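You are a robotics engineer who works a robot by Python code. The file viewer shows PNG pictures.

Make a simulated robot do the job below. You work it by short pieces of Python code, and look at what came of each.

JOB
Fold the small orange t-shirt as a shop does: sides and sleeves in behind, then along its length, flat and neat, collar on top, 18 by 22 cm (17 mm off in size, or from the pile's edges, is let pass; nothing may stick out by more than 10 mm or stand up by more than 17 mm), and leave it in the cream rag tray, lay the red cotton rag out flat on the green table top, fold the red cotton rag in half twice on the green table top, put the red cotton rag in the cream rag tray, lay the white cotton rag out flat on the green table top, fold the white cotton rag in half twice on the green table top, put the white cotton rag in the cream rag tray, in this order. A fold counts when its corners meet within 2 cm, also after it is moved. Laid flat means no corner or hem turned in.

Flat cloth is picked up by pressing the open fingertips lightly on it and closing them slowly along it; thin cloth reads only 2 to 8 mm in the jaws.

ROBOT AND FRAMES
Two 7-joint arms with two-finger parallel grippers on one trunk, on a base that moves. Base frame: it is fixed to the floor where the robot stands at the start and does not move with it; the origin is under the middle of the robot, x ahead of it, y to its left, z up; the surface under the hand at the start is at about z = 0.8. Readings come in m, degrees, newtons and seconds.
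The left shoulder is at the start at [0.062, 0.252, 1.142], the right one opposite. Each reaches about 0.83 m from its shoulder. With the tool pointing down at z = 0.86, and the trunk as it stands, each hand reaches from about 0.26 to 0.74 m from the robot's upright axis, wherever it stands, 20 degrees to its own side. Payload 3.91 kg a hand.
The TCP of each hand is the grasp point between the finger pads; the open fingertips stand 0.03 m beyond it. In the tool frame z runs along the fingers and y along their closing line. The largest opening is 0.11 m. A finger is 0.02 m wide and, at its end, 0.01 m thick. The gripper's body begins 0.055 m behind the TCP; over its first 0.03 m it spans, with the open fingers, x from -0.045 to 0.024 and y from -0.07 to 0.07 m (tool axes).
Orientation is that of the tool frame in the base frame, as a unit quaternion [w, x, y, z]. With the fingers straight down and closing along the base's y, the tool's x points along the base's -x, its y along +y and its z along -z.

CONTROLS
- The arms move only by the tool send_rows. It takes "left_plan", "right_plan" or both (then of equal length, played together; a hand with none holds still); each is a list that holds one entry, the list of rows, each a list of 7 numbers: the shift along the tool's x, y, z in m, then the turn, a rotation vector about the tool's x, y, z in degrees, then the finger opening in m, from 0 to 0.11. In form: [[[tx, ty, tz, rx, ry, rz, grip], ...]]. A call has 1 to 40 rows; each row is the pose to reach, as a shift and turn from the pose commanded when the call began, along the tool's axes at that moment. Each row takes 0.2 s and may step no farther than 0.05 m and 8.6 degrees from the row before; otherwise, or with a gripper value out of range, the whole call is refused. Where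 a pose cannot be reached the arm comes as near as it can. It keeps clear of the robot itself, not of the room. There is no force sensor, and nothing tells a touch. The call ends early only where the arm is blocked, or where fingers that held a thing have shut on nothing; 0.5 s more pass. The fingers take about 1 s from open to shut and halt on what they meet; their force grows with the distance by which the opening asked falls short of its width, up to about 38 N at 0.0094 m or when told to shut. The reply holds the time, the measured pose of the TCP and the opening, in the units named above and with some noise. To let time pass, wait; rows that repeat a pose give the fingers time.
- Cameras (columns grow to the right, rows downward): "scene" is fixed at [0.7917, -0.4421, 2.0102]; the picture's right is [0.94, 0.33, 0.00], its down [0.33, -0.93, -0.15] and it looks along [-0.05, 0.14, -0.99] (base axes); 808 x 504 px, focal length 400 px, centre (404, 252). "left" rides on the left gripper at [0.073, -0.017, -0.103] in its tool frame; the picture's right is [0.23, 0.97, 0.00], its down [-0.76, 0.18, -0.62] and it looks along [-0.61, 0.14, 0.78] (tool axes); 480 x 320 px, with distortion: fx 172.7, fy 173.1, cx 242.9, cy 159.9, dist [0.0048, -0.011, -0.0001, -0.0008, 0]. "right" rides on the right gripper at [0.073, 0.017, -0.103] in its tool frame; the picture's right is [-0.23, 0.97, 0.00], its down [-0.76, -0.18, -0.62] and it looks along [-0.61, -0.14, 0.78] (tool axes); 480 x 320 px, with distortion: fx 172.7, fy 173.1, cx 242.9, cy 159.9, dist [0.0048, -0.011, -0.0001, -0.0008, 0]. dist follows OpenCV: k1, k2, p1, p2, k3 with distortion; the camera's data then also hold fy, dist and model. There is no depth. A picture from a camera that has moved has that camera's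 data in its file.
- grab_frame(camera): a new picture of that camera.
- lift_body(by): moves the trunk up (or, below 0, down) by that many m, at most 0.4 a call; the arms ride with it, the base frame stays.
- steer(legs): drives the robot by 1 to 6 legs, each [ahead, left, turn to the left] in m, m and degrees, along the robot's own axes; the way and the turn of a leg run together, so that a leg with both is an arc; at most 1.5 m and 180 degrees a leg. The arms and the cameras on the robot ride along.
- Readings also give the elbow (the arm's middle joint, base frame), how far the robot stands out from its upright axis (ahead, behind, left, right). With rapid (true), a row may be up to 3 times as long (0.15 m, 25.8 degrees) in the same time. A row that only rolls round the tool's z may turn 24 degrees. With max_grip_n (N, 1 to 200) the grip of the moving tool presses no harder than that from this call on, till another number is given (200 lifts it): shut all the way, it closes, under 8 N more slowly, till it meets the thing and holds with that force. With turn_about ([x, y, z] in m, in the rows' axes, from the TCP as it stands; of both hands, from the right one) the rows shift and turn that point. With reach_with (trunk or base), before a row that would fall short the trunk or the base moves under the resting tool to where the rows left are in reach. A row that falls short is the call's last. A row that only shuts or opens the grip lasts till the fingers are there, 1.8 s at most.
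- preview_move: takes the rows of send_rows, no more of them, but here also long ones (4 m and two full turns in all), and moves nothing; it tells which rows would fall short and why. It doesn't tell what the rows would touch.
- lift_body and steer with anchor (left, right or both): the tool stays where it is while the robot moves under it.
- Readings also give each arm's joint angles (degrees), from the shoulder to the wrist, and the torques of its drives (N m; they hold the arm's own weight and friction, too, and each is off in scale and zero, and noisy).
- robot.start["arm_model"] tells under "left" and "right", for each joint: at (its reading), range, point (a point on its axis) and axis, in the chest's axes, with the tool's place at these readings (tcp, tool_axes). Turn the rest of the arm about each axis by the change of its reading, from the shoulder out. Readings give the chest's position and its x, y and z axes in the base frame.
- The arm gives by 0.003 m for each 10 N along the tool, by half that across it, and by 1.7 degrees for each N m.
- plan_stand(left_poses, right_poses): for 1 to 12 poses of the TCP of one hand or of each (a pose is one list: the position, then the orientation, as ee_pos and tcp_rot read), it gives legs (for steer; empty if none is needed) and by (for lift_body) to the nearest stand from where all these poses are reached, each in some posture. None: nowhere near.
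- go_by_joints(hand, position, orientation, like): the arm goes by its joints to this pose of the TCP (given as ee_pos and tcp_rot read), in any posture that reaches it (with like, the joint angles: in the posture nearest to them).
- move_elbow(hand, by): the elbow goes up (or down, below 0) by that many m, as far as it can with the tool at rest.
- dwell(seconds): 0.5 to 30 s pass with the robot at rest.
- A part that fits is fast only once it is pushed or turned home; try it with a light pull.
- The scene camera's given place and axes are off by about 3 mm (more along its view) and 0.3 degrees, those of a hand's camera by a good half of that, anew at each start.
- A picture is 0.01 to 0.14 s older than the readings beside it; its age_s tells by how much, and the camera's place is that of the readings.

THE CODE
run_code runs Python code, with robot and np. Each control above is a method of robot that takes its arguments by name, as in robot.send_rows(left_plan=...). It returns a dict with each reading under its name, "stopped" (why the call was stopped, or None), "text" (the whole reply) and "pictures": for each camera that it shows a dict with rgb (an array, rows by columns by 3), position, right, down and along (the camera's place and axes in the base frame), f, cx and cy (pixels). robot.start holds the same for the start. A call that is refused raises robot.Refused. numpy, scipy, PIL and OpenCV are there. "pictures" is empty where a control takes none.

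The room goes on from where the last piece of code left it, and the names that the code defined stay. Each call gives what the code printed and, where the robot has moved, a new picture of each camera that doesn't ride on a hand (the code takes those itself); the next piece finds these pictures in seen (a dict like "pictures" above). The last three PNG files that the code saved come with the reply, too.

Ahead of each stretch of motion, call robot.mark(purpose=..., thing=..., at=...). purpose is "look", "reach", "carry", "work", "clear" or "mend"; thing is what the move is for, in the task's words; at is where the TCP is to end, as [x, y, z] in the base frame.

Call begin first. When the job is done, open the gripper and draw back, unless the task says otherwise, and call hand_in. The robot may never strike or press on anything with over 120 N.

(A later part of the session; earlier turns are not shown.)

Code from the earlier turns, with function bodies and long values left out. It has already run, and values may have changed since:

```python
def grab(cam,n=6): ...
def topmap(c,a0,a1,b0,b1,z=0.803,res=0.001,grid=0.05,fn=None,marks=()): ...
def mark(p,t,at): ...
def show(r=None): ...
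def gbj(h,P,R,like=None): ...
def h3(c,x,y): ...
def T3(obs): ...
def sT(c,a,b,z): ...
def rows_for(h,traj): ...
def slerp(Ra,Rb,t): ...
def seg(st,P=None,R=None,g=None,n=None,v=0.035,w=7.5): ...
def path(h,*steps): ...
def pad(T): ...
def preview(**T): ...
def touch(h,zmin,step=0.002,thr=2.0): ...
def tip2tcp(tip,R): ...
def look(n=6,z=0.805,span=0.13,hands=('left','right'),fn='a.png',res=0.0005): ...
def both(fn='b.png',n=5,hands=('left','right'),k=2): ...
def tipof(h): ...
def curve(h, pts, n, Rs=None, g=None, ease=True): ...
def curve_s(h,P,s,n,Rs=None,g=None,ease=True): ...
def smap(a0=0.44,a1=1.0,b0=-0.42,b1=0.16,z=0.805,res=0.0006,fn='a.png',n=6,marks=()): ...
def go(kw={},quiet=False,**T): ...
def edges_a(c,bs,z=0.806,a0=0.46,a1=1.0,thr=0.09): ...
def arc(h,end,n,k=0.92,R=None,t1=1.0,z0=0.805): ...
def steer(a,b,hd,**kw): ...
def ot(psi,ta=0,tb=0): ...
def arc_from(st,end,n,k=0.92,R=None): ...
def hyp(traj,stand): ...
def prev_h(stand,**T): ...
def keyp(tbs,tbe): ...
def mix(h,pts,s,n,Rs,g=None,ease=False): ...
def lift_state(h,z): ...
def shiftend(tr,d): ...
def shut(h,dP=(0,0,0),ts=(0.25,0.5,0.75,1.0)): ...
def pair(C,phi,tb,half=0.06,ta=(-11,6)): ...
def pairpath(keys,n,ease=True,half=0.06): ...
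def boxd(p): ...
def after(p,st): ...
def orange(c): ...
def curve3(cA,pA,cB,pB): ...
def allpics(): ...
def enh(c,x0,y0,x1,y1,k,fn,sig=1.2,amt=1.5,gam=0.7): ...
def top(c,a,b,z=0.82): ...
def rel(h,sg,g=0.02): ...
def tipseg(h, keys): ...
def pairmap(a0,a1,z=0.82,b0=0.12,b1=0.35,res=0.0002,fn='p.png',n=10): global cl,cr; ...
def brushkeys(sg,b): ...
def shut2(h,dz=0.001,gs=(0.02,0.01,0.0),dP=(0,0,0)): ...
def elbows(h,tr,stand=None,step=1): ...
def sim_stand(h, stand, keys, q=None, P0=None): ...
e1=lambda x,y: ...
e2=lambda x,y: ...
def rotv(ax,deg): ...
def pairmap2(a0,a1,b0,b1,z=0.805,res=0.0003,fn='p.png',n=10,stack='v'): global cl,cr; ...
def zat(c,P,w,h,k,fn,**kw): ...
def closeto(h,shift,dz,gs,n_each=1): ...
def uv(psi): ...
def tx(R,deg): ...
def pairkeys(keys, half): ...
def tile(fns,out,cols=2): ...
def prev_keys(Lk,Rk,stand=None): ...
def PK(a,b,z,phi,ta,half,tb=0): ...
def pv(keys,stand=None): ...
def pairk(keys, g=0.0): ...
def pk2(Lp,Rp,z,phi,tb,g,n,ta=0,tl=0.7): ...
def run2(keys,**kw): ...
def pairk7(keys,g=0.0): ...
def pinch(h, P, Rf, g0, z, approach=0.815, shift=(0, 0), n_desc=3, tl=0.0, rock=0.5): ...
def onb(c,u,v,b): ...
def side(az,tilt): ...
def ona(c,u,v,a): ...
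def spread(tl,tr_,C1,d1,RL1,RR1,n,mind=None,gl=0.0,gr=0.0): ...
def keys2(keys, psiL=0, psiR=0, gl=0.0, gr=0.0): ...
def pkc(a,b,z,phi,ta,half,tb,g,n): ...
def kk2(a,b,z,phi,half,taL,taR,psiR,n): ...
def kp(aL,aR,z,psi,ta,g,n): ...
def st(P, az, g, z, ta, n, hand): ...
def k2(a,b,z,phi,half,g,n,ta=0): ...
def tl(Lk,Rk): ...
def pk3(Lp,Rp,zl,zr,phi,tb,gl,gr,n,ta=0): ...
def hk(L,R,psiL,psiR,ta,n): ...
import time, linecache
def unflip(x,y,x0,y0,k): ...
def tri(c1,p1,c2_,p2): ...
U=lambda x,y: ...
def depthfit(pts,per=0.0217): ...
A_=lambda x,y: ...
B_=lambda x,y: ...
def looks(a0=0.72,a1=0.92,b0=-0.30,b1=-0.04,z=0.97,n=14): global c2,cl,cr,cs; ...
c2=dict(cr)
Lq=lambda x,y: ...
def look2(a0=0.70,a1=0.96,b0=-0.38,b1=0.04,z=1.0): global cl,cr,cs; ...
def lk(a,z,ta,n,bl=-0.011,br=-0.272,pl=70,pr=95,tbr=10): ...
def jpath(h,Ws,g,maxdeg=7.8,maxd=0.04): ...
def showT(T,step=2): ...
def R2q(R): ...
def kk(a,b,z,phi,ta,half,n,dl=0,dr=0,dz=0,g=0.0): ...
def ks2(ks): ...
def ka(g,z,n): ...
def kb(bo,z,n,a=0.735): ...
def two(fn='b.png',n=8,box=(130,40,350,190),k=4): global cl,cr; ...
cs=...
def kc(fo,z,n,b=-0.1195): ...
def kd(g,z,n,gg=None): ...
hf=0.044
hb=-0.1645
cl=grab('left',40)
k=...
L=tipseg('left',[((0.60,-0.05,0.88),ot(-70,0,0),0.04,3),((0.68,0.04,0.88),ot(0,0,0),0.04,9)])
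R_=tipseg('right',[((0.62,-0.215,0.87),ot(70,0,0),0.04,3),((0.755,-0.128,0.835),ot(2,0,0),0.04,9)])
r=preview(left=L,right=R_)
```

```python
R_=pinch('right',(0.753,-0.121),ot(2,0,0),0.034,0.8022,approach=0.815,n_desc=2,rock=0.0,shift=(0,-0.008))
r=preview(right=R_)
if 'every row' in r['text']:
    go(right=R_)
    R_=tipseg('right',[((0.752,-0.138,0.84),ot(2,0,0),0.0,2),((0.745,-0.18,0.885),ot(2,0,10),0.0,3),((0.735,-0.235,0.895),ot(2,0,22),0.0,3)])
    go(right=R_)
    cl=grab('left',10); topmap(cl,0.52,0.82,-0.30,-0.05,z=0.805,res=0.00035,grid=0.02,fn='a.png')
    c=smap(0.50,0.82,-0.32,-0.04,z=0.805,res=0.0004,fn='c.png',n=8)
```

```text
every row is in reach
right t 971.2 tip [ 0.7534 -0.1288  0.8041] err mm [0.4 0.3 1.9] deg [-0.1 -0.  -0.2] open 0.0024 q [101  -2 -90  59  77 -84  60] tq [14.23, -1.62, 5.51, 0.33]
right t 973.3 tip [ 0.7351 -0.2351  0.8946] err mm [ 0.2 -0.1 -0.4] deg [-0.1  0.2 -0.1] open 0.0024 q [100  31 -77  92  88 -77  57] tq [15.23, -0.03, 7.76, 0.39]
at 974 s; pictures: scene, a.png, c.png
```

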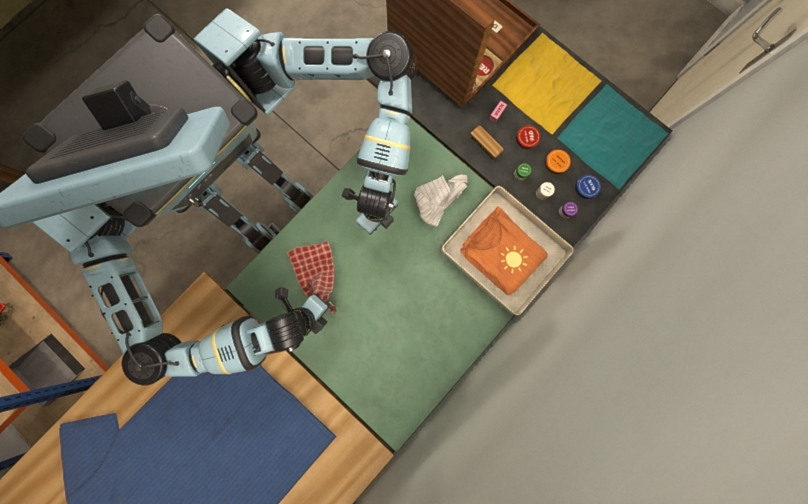

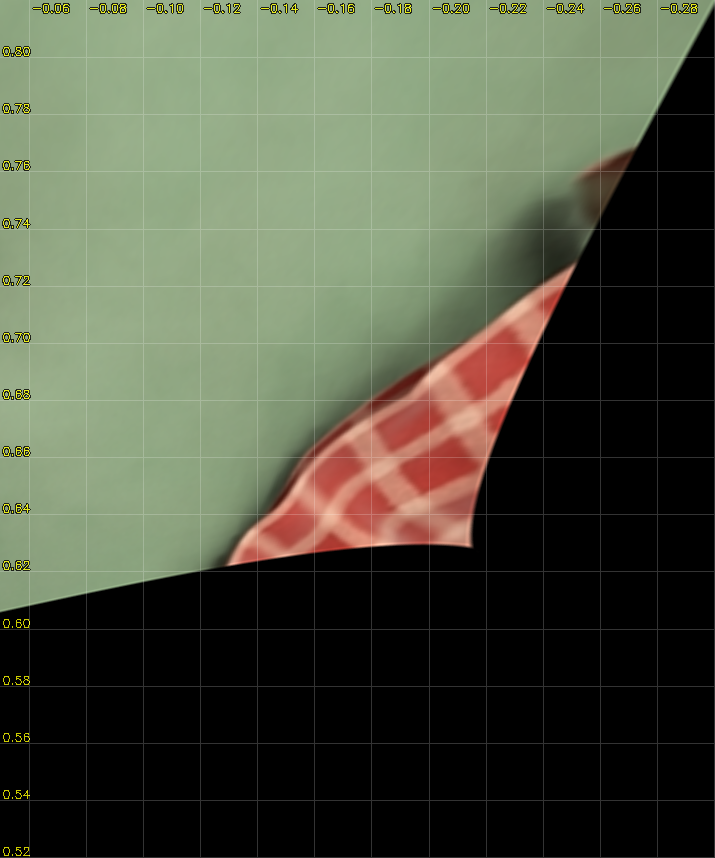

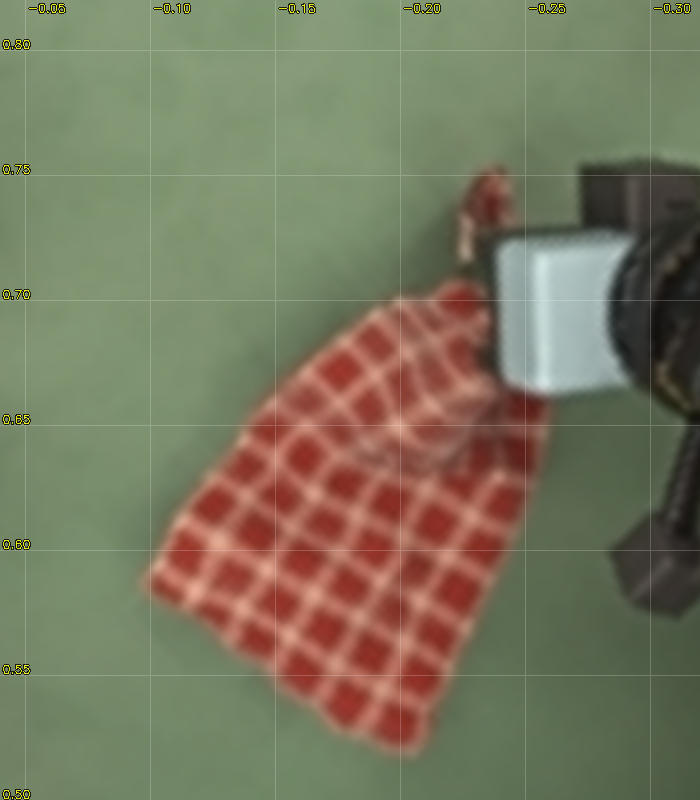

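```python
cl=grab('left',20); cr=grab('right',15)
enh(cl,0,0,160,140,7,'a.png',amt=0.7,gam=0.65); enh(cr,130,0,400,190,4,'b.png',amt=0.7,gam=0.65)
```

```text
at 974 s; pictures: a.png, b.png
```

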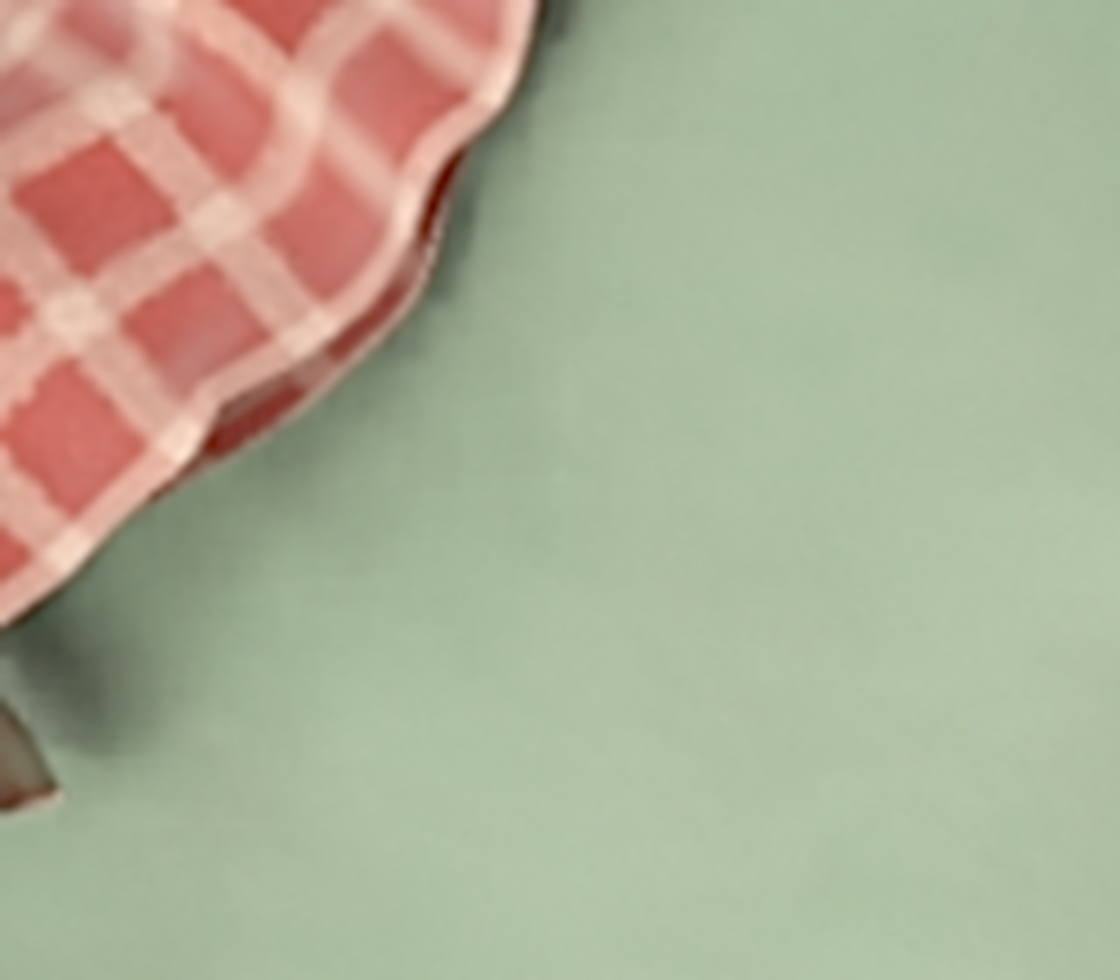

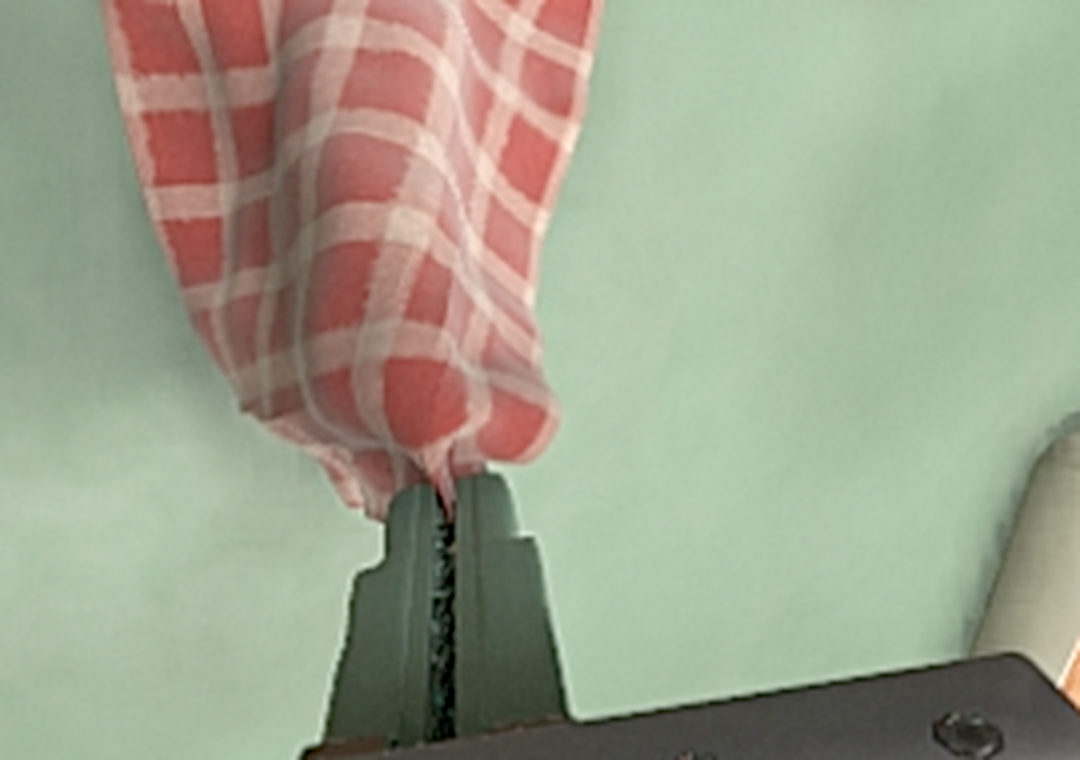

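```python
mark('mend','red cotton rag',(0.78,-0.19,1.19))
R_=tipseg('right',[((0.72,-0.225,1.0),ot(0,12,10),0.0,4),((0.745,-0.205,1.10),ot(0,28,0),0.0,4),((0.79,-0.19,1.165),ot(0,38,0),0.0,5),((0.79,-0.19,1.167),ot(0,38,0),0.0,2)])
L=tipseg('left',[((0.71,0.0,0.94),side(-40,35),0.045,7),((0.735,-0.045,0.975),side(-62,70),0.045,8)])
r=preview(left=L,right=R_); print(elbows('left',L,step=5))
def looksL(a0=0.68,a1=0.90,b0=-0.32,b1=-0.04,z=0.97,n=14):
    global cr,cs,cl,c2
    cl=grab('left',n); cs=grab('scene',8); cr=grab('right',6)
    c2=dict(cl); c2['rgb']=cl['rgb'][::-1,::-1].copy()
    enh(c2,170,125,320,300,6,'a.png',amt=0.7,gam=0.55)
    topmap(cs,a0,a1,b0,b1,z=z,res=0.0003,grid=0.02,fn='c.png')
    enh(cr,120,0,380,190,4,'b.png',amt=0.6,gam=0.7)
if 'every row' in r['text']:
    go(left=L,right=R_); time.sleep(2.7); looksL()
```

```text
every row is in reach
[([0.52, 0.29, 1.21], 0, [134, 42, -119, 112, 93, -66, 60]), ([0.48, 0.33, 1.2], 0, [136, 53, -117, 123, 74, -49, 43]), ([0.45, 0.36, 1.18], 0, [131, 60, -117, 123, 69, -23, 25]), ([0.46, 0.35, 1.2], 0, [137, 55, -133, 116, 57, 10, 30])]
left t 977.0 tip [ 0.7354 -0.0452  0.9753] err mm [ 0.3 -0.2  0.2] deg [-0.2 -0.   0.2] open 0.0454 q [105  62 -96 116 117 -11 -40] tq [14.12, 2.03, 8.14, 1.64]
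right t 977.0 tip [ 0.7907 -0.1898  1.1668] err mm [ 0.7  0.3 -0.2] deg [-0.1 -0.  -0.1] open 0.0024 q [133  14 -79  90  70 -96  73] tq [14.44, 1.64, 7.14, -1.76]
at 979 s; pictures: scene, a.png, c.png, b.png
```

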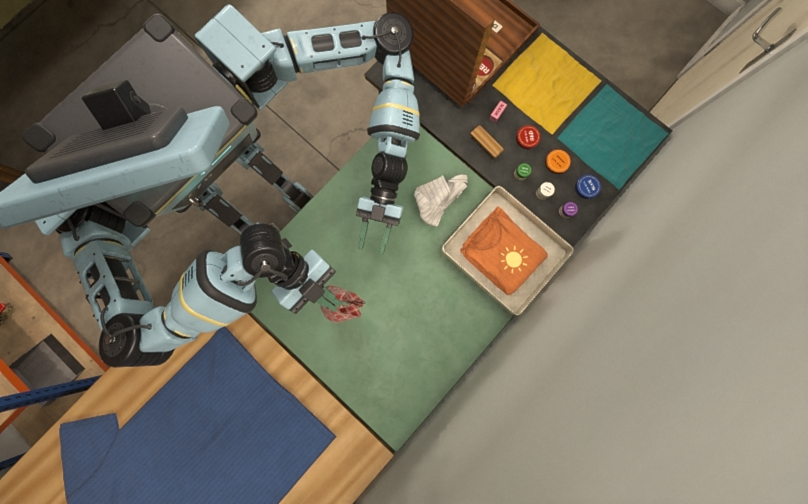

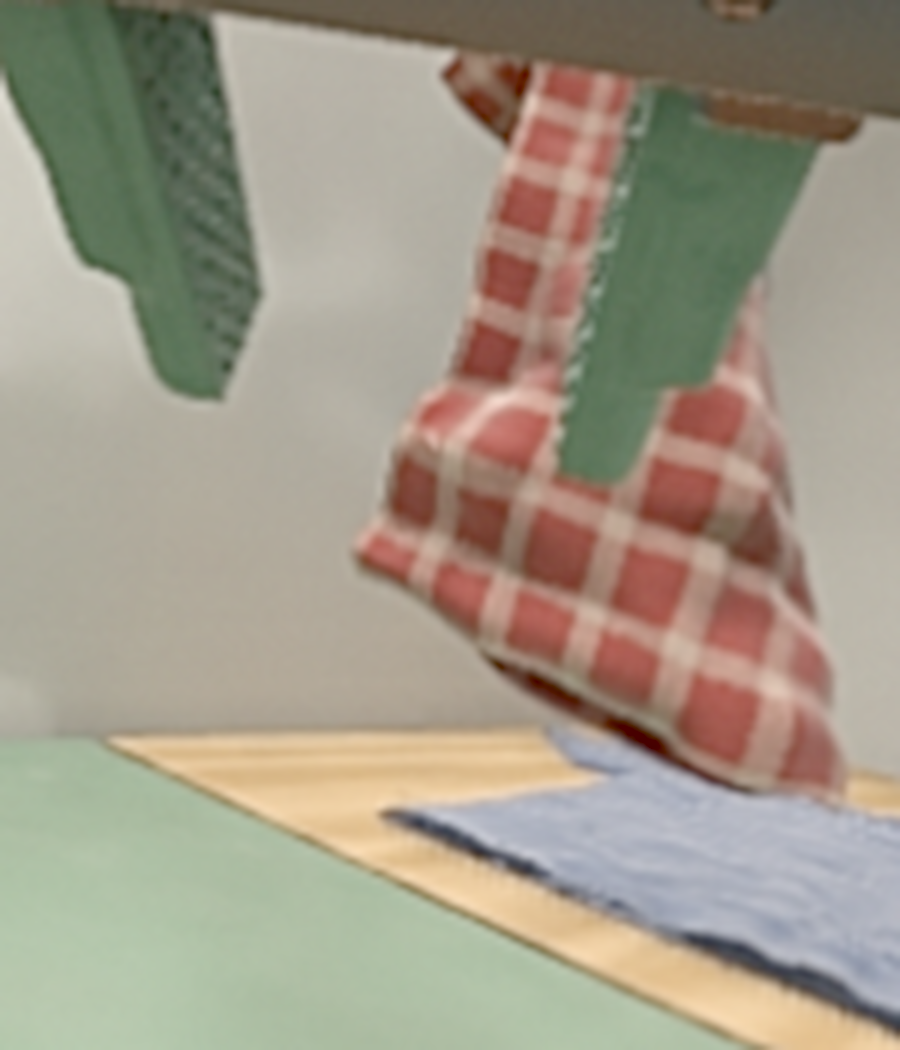

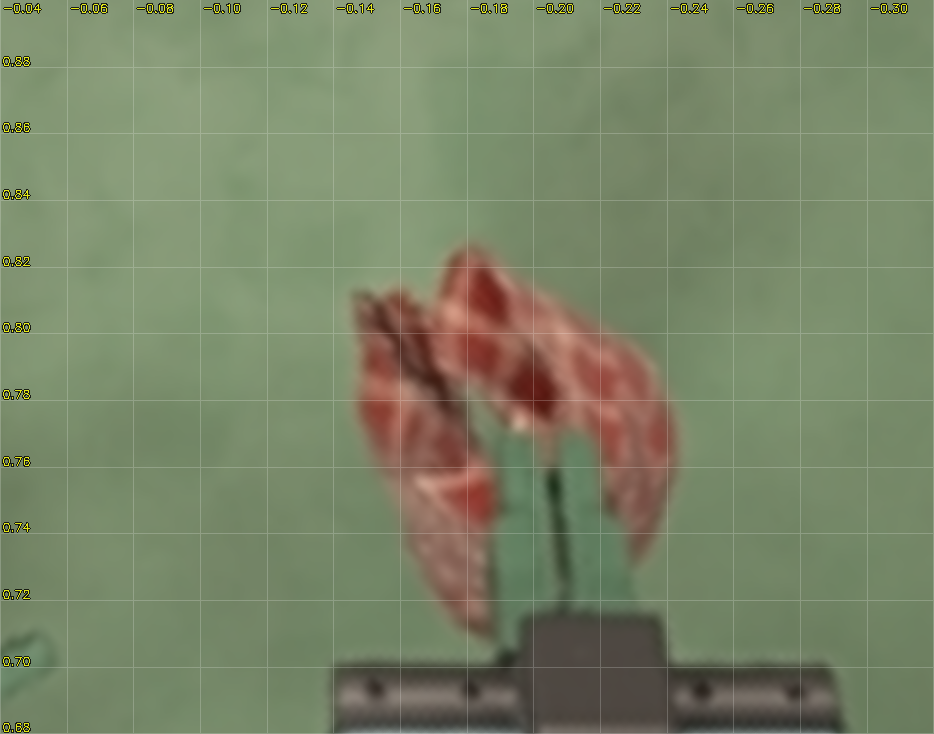

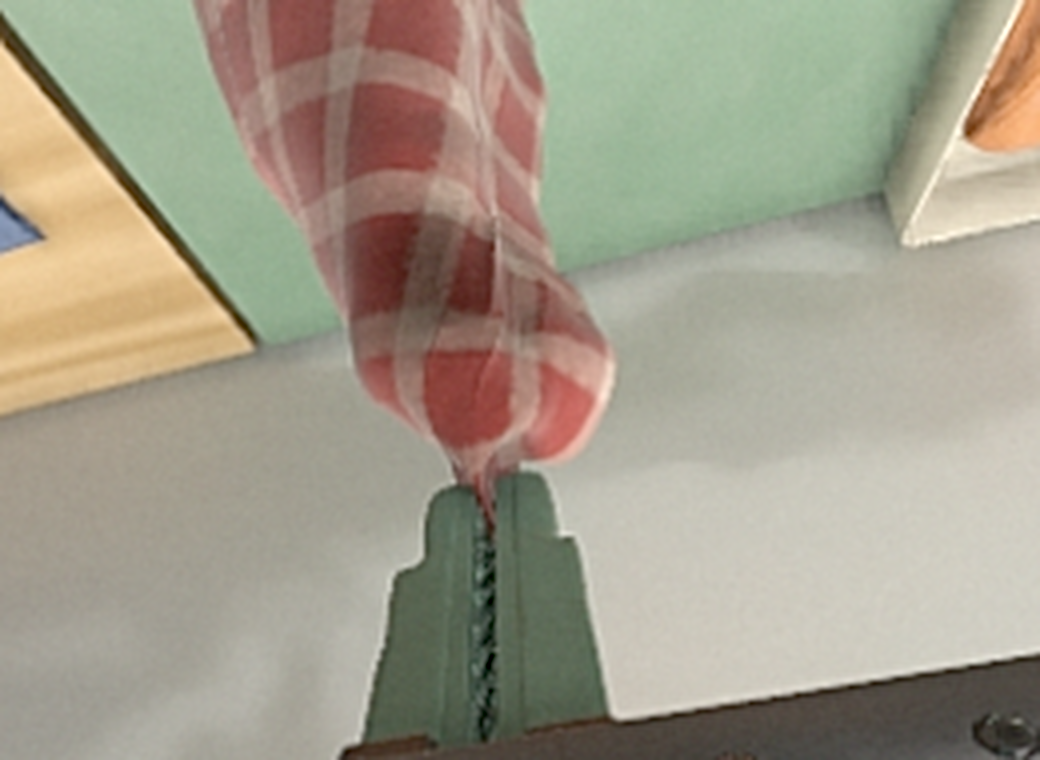

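```python
R_=tipseg('right',[((0.79,-0.19,1.167),ot(80,38,0),0.0,11),((0.79,-0.19,1.167),ot(83,38,0),0.0,2)])
L=tipseg('left',[((0.76,-0.06,1.10),side(-70,72),0.045,10)])
r=preview(left=L,right=R_); print(elbows('left',L,step=5))
if 'every row' in r['text']:
    go(left=L,right=R_); time.sleep(2.7); looksL(z=1.08); show()
```

```text
every row is in reach
[([0.44, 0.37, 1.11], 0, [108, 62, -94, 115, 118, -14, -39]), ([0.45, 0.36, 1.13], 0, [111, 60, -87, 112, 126, -24, -42]), ([0.47, 0.35, 1.14], 0, [114, 57, -83, 107, 131, -31, -43])]
left t 981.9 tip [ 0.7598 -0.0604  1.0996] err mm [-0.2 -0.4 -0.5] deg [-0.2 -0.1  0.1] open 0.0454 q [112  58 -82 107 131 -31 -44] tq [15.88, 1.65, 8.66, 0.84]
right t 981.9 tip [ 0.7907 -0.1902  1.1665] err mm [ 0.8 -0.1 -0.4] deg [ 0.1  0.3 -0.2] open 0.0024 q [138  15 -86  90  75 -90  -9] tq [13.85, 2.17, 7.79, -2.76]
t 981.9 stopped None base [ 0.2   -0.167  0.2  ] chest [ 0.244 -0.169  1.156]
  left [ 0.75   -0.0335  1.1088] z [ 0.33 -0.89 -0.31] x [-0.1   0.29 -0.95] open 0.0454 q [111.9, 57.6, -81.8, 106.8, 130.8, -31.0, -43.7] elb [0.46 0.35 1.14]
  right [ 0.7723 -0.1901  1.1902] z [ 0.61 -0.   -0.79] x [-0.1  -0.99 -0.08] open 0.0024 q [138.3, 14.9, -85.5, 89.7, 75.4, -90.5, -8.7] elb [ 0.56 -0.48  1.28]
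at 982 s; pictures: scene, a.png, c.png, b.png
```

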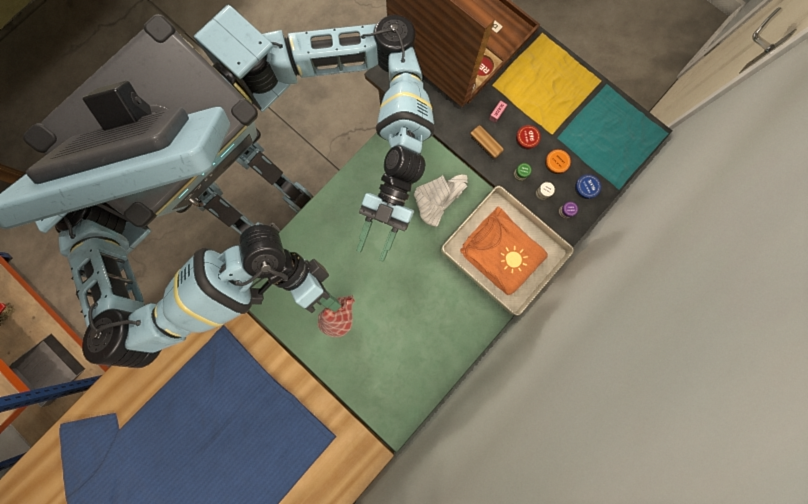

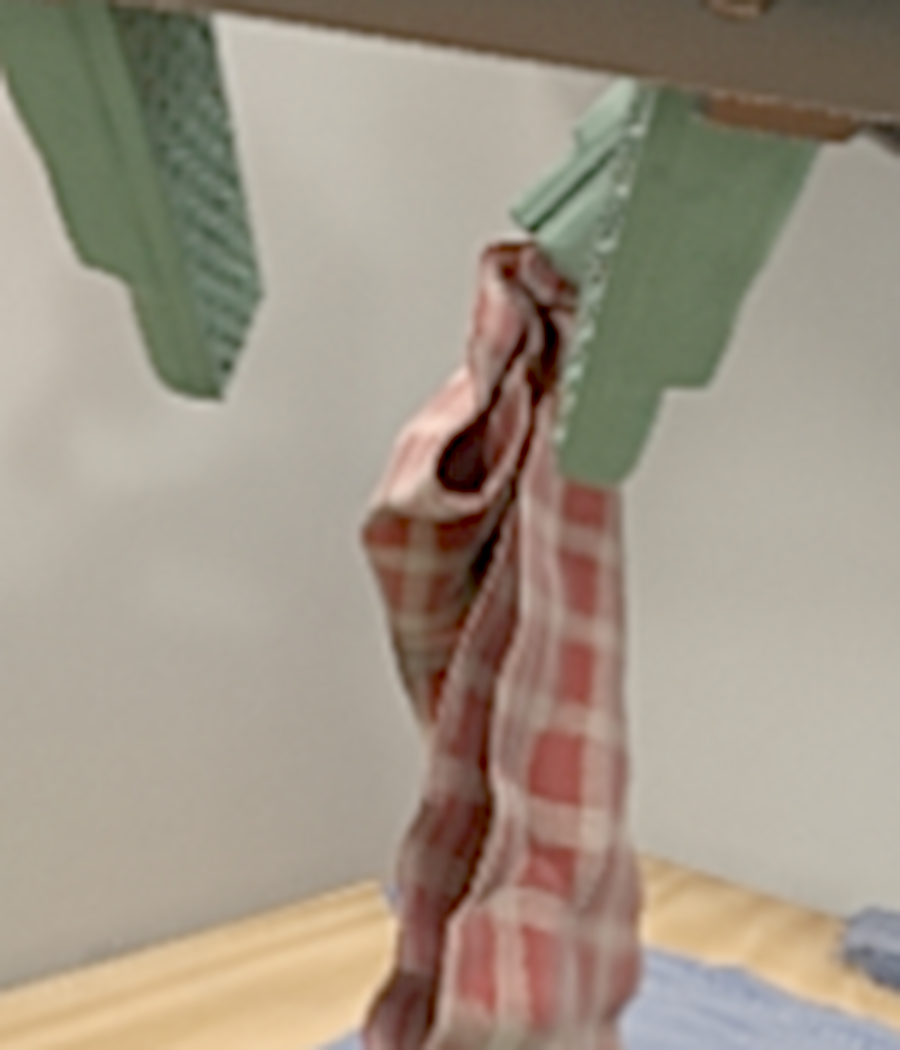

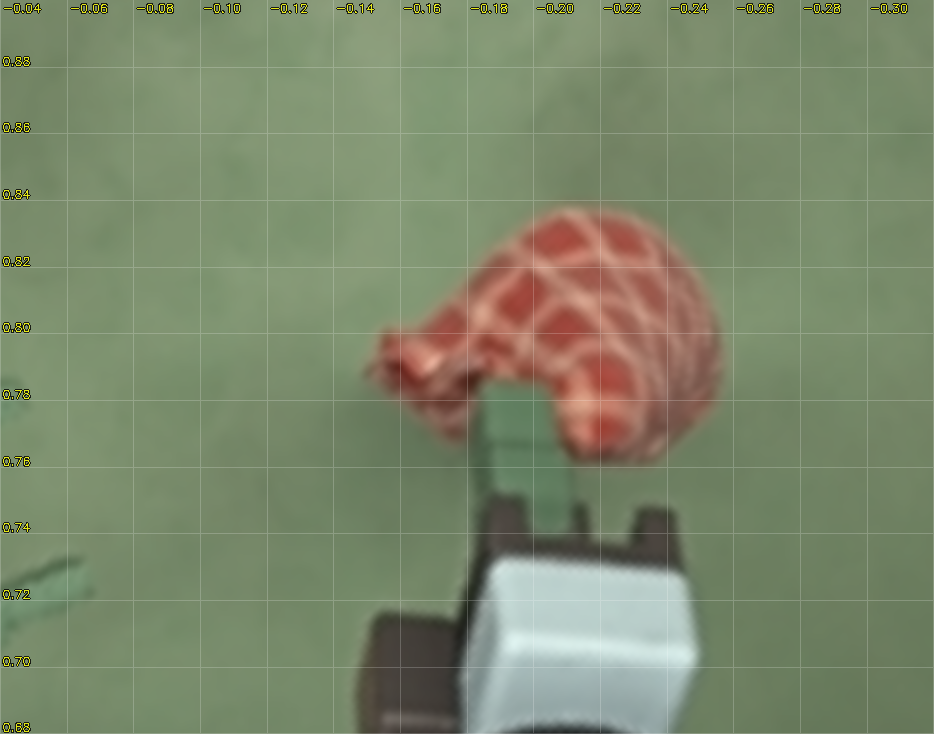

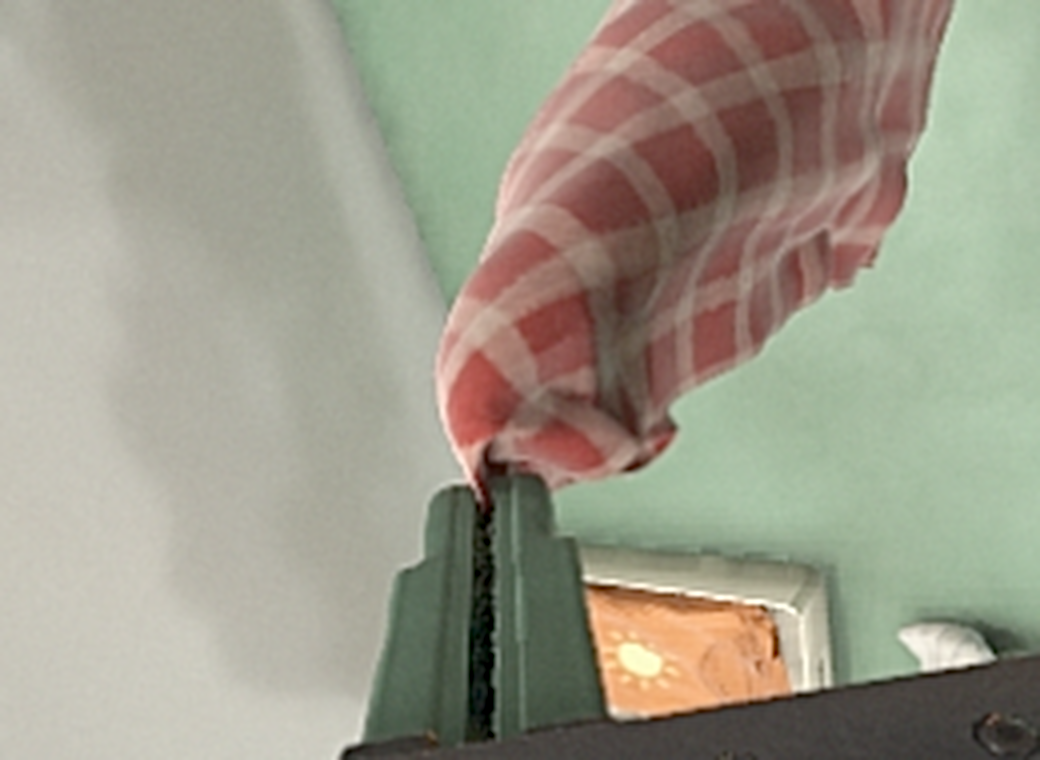

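```python
cl0=cl
R_=tipseg('right',[((0.79,-0.19,1.167),ot(106,38,0),0.0,5),((0.79,-0.19,1.167),ot(108,38,0),0.0,2)])
L=tipseg('left',[((0.755,-0.095,1.035),side(-72,74),0.034,6)])
r=preview(left=L,right=R_)
if 'every row' in r['text']:
    go(left=L,right=R_); time.sleep(2.7); looksL(z=1.02,n=20)
```

```text
every row is in reach
left t 983.8 tip [ 0.7542 -0.0955  1.0347] err mm [-0.8 -0.5 -0.5] deg [-0.2 -0.1  0.1] open 0.0343 q [102  53 -82 107 131 -24 -52] tq [17.32, 2.79, 8.62, 1.58]
right t 983.8 tip [ 0.7909 -0.1901  1.1664] err mm [ 0.9 -0.1 -0.6] deg [-0.1 -0.   0.1] open 0.0024 q [139  15 -87  90  76 -89 -33] tq [14.48, 0.97, 6.96, -2.72]
at 984 s; pictures: scene, a.png, c.png, b.png
```

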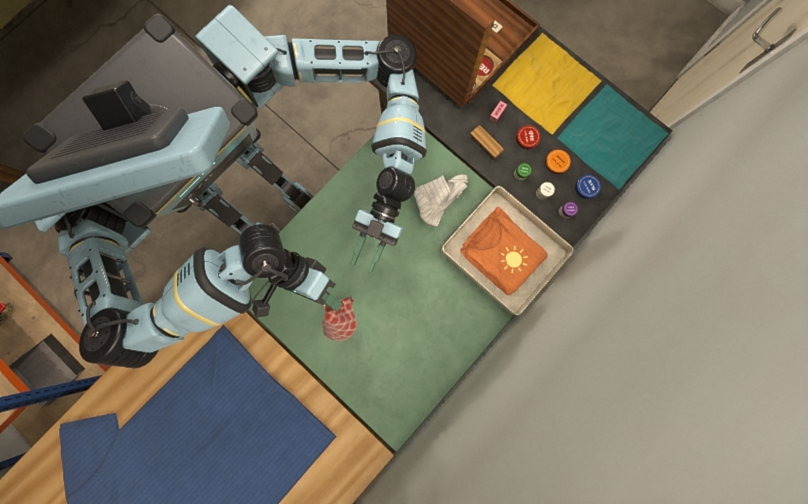

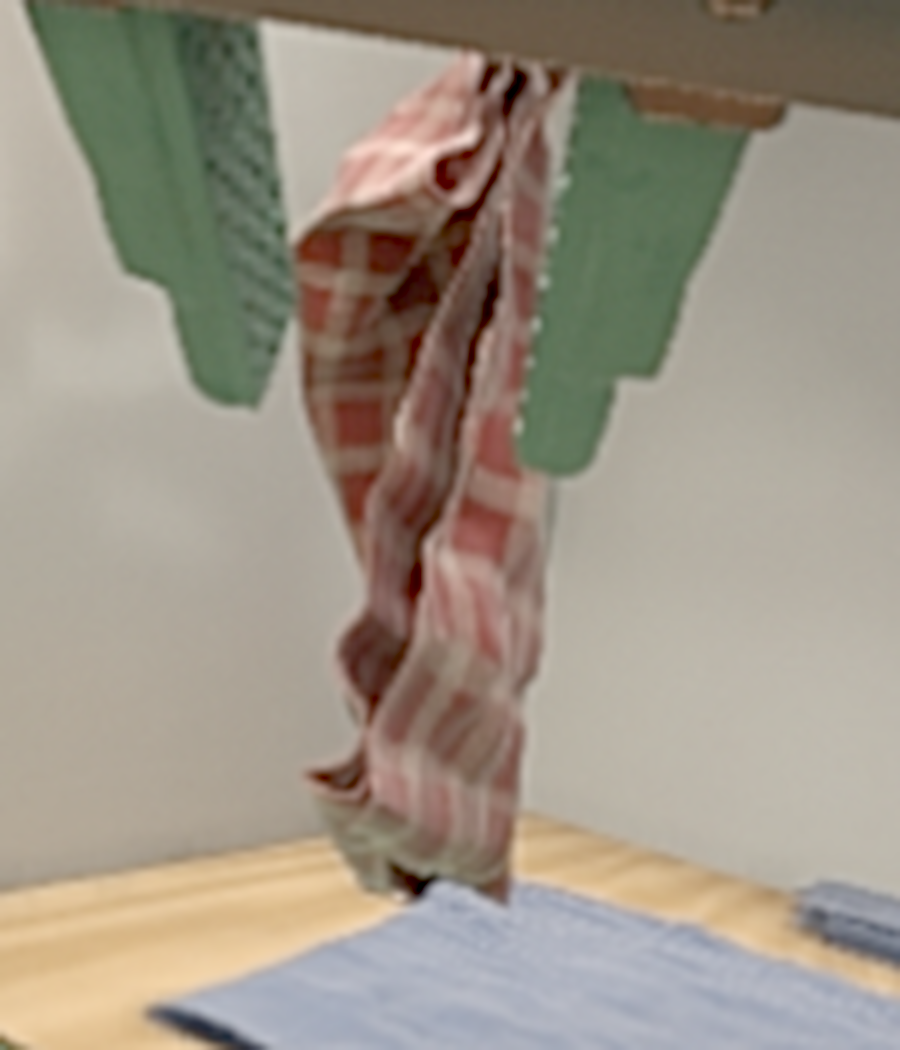

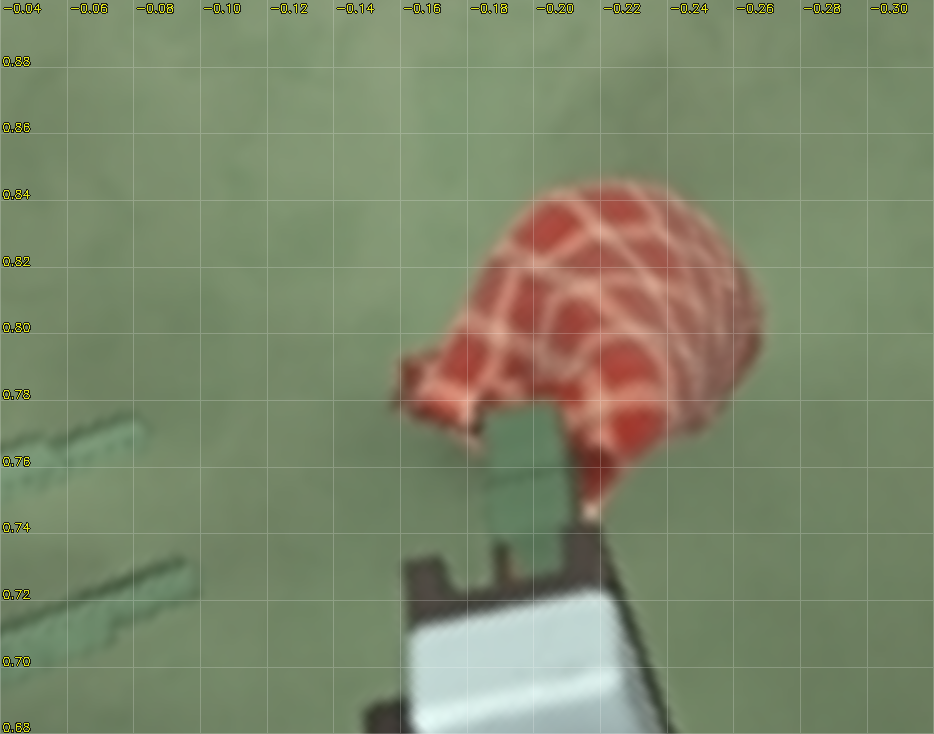

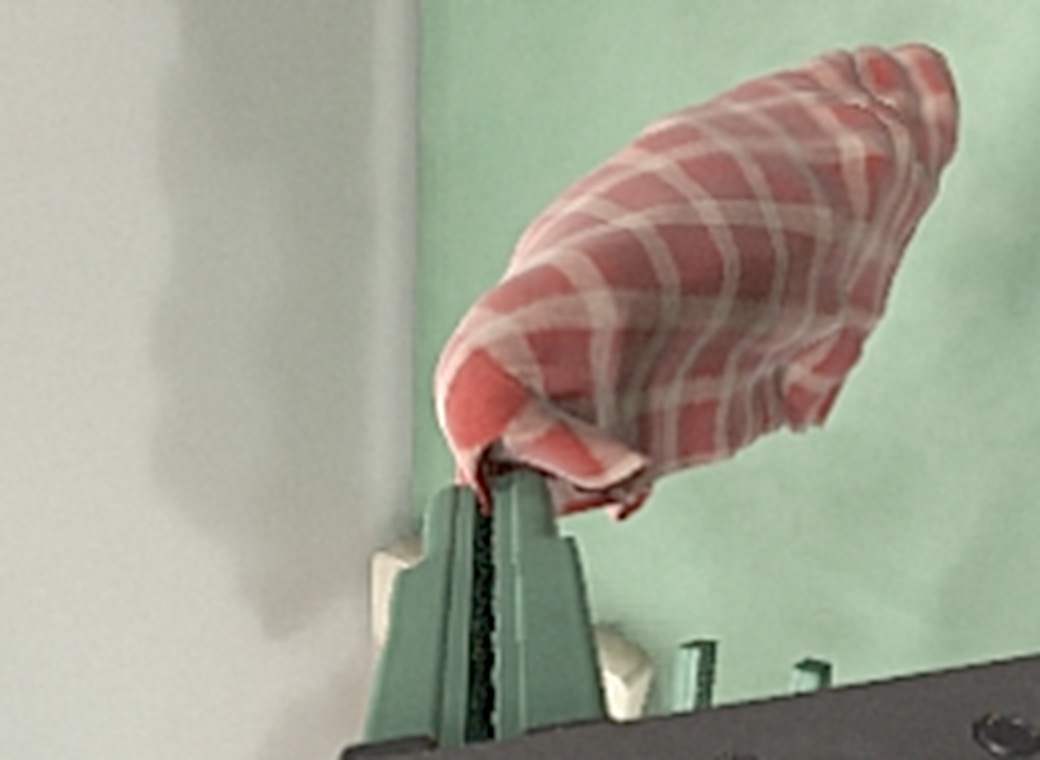

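```python
cl1=grab('left',25); c2=dict(cl1); c2['rgb']=cl1['rgb'][::-1,::-1].copy(); enh(c2,215,145,275,265,9,'l2.png',amt=0.7,gam=0.6)
Rq=lambda x,y:(120+(x+.5)/4-.5,(y+.5)/4-.5)
print(tri(cl1,A_(425,545),cr,Rq(790,428)))
for q in((400,440),(465,445),(430,320),(485,325),(368,520)): print(q,[onb(cl1,*A_(*q),b).round(3).tolist() for b in(-0.16,-0.17,-0.18,-0.19)])
L=tipseg('left',[((0.785,-0.135,1.04),side(-86,76),0.03,5)])
r=preview(left=L)
if 'every row' in r['text']:
    go(left=L); time.sleep(0.5)
    cl=grab('left',25); c2=dict(cl); c2['rgb']=cl['rgb'][::-1,::-1].copy(); enh(c2,205,145,295,265,9,'r2.png',amt=0.7,gam=0.6); tile(['l2.png','r2.png'],'h.png')
```

```text
(array([ 0.7748, -0.1793,  1.0188]), np.float64(0.0056))
(400, 440) [[0.78, -0.16, 1.038], [0.785, -0.17, 1.039], [0.789, -0.18, 1.041], [0.794, -0.19, 1.043]]
(465, 445) [[0.766, -0.16, 1.039], [0.77, -0.17, 1.041], [0.773, -0.18, 1.042], [0.777, -0.19, 1.044]]
(430, 320) [[0.779, -0.16, 1.064], [0.784, -0.17, 1.067], [0.788, -0.18, 1.071], [0.793, -0.19, 1.074]]
(485, 325) [[0.767, -0.16, 1.064], [0.77, -0.17, 1.068], [0.774, -0.18, 1.071], [0.778, -0.19, 1.074]]
(368, 520) [[0.783, -0.16, 1.021], [0.788, -0.17, 1.022], [0.792, -0.18, 1.023], [0.797, -0.19, 1.024]]
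every row is in reach
left t 985.5 tip [ 0.7852 -0.1352  1.0396] err mm [ 0.3 -0.2 -0.6] deg [-0.3 -0.  -0. ] open 0.0312 q [ 97  38 -71  85 140 -46 -68] tq [19.83, 2.77, 8.49, 2.71]
at 985 s; pictures: scene, h.png
```

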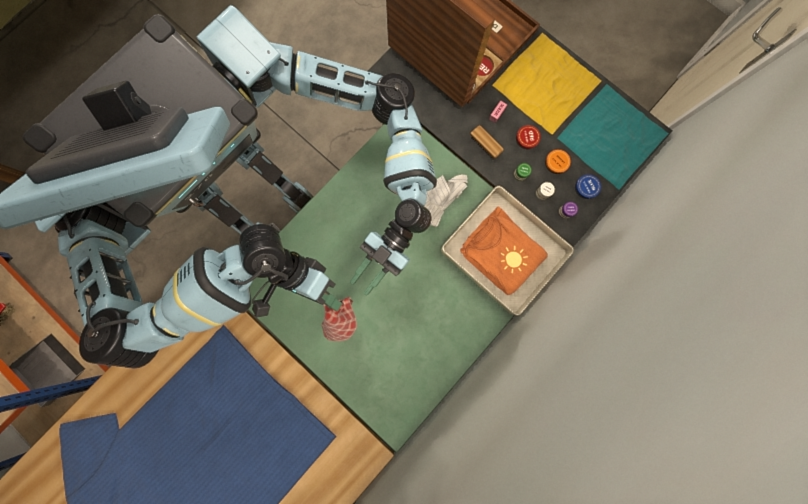

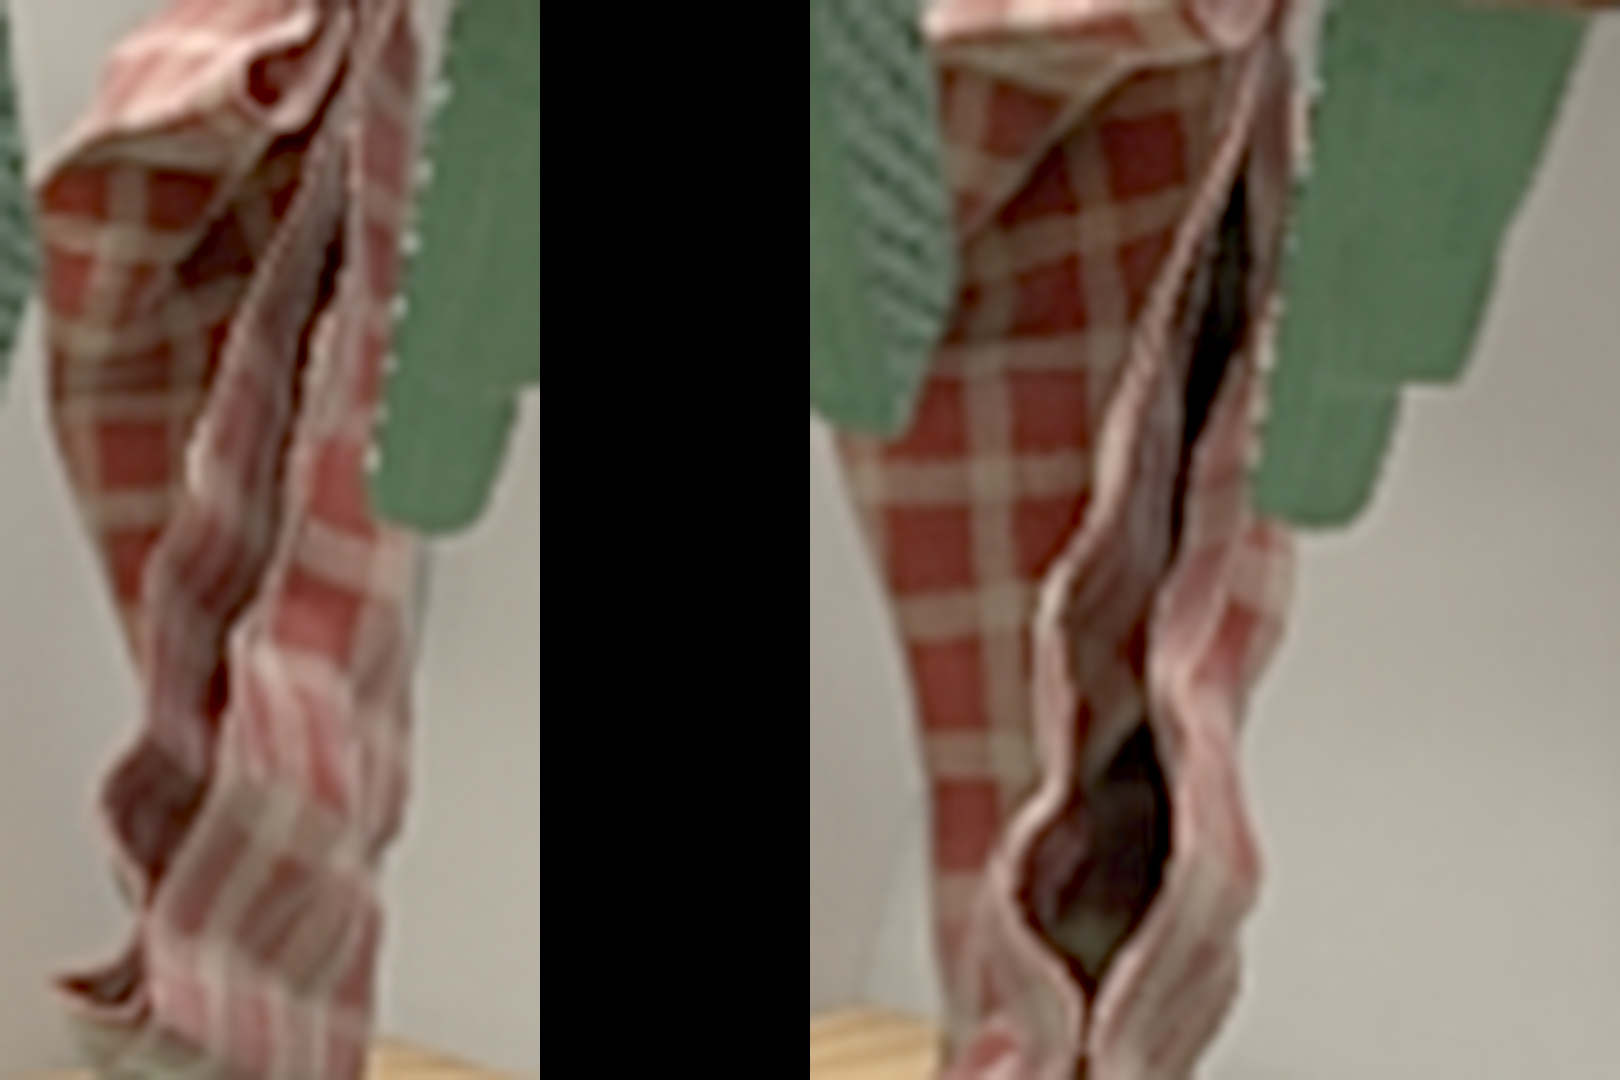

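```python
U1=lambda x,y: unflip(x,y,215,145,9); U2=lambda x,y: unflip(x-810,y,205,145,9)
for nm,p,q in(('inner bulge',(103,795),(1003,870)),('inner kink',(150,725),(1060,780)),('inner mid',(148,585),(1045,605)),('inner up',(192,480),(1103,490)),('outer kink',(238,632),(1155,620)),('meet',(148,910),(1088,1010)),('outer bulge',(205,810),(1175,850))):
    print(nm,tri(cl1,U1(*p),cl,U2(*q)))
for q in((1175,850),(1155,620),(1185,500),(1090,870),(1105,620),(1145,490)): print(q,[onb(cl,*U2(*q),b).round(3).tolist() for b in(-0.17,-0.18,-0.19)])
```

```text
inner bulge (array([ 0.79  , -0.1745,  0.9955]), np.float64(0.0001))
inner kink (array([ 0.7863, -0.1769,  1.0057]), np.float64(0.0))
inner mid (array([ 0.7932, -0.1807,  1.0246]), np.float64(0.0007))
inner up (array([ 0.7893, -0.1797,  1.04  ]), np.float64(0.0023))
outer kink (array([ 0.7801, -0.1861,  1.0236]), np.float64(0.0047))
meet (array([ 0.7773, -0.1686,  0.9845]), np.float64(0.0016))
outer bulge (array([ 0.7712, -0.1651,  0.9993]), np.float64(0.0046))
(1175, 850) [[0.772, -0.17, 1.002], [0.773, -0.18, 1.002], [0.773, -0.19, 1.002]]
(1155, 620) [[0.779, -0.17, 1.024], [0.78, -0.18, 1.025], [0.781, -0.19, 1.026]]
(1185, 500) [[0.778, -0.17, 1.038], [0.779, -0.18, 1.04], [0.78, -0.19, 1.042]]
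(1090, 870) [[0.78, -0.17, 0.998], [0.781, -0.18, 0.998], [0.783, -0.19, 0.997]]
(1105, 620) [[0.784, -0.17, 1.023], [0.786, -0.18, 1.024], [0.787, -0.19, 1.025]]
(1145, 490) [[0.783, -0.17, 1.038], [0.784, -0.18, 1.04], [0.786, -0.19, 1.042]]
at 985 s; pictures: none, as the robot has not moved
```

```python
Rl=side(-86,78)
mark('mend','red cotton rag',(0.80,-0.17,1.04))
L=tipseg('left',[((0.7965,-0.155,1.001),Rl,0.026,3),((0.799,-0.194,0.997),Rl,0.026,4)])
r=preview(left=L)
if 'every row' in r['text']:
    go(left=L); time.sleep(0.3)
    cl=grab('left',8); c2=dict(cl); c2['rgb']=cl['rgb'][::-1,::-1].copy(); enh(c2,185,135,305,255,8,'a.png',amt=0.7,gam=0.6)
    cr=grab('right',6); enh(cr,240,0,400,160,5,'b.png',amt=0.6,gam=0.7)
```

```text
every row is in reach
left t 987.3 tip [ 0.799  -0.1949  0.9973] err mm [ 0.  -0.9  0.4] deg [ 0.   0.1 -0.1] open 0.0274 q [ 92  28 -69  77 136 -44 -72] tq [20.89, 1.78, 8.06, 3.81]
at 988 s; pictures: scene, a.png, b.png
```

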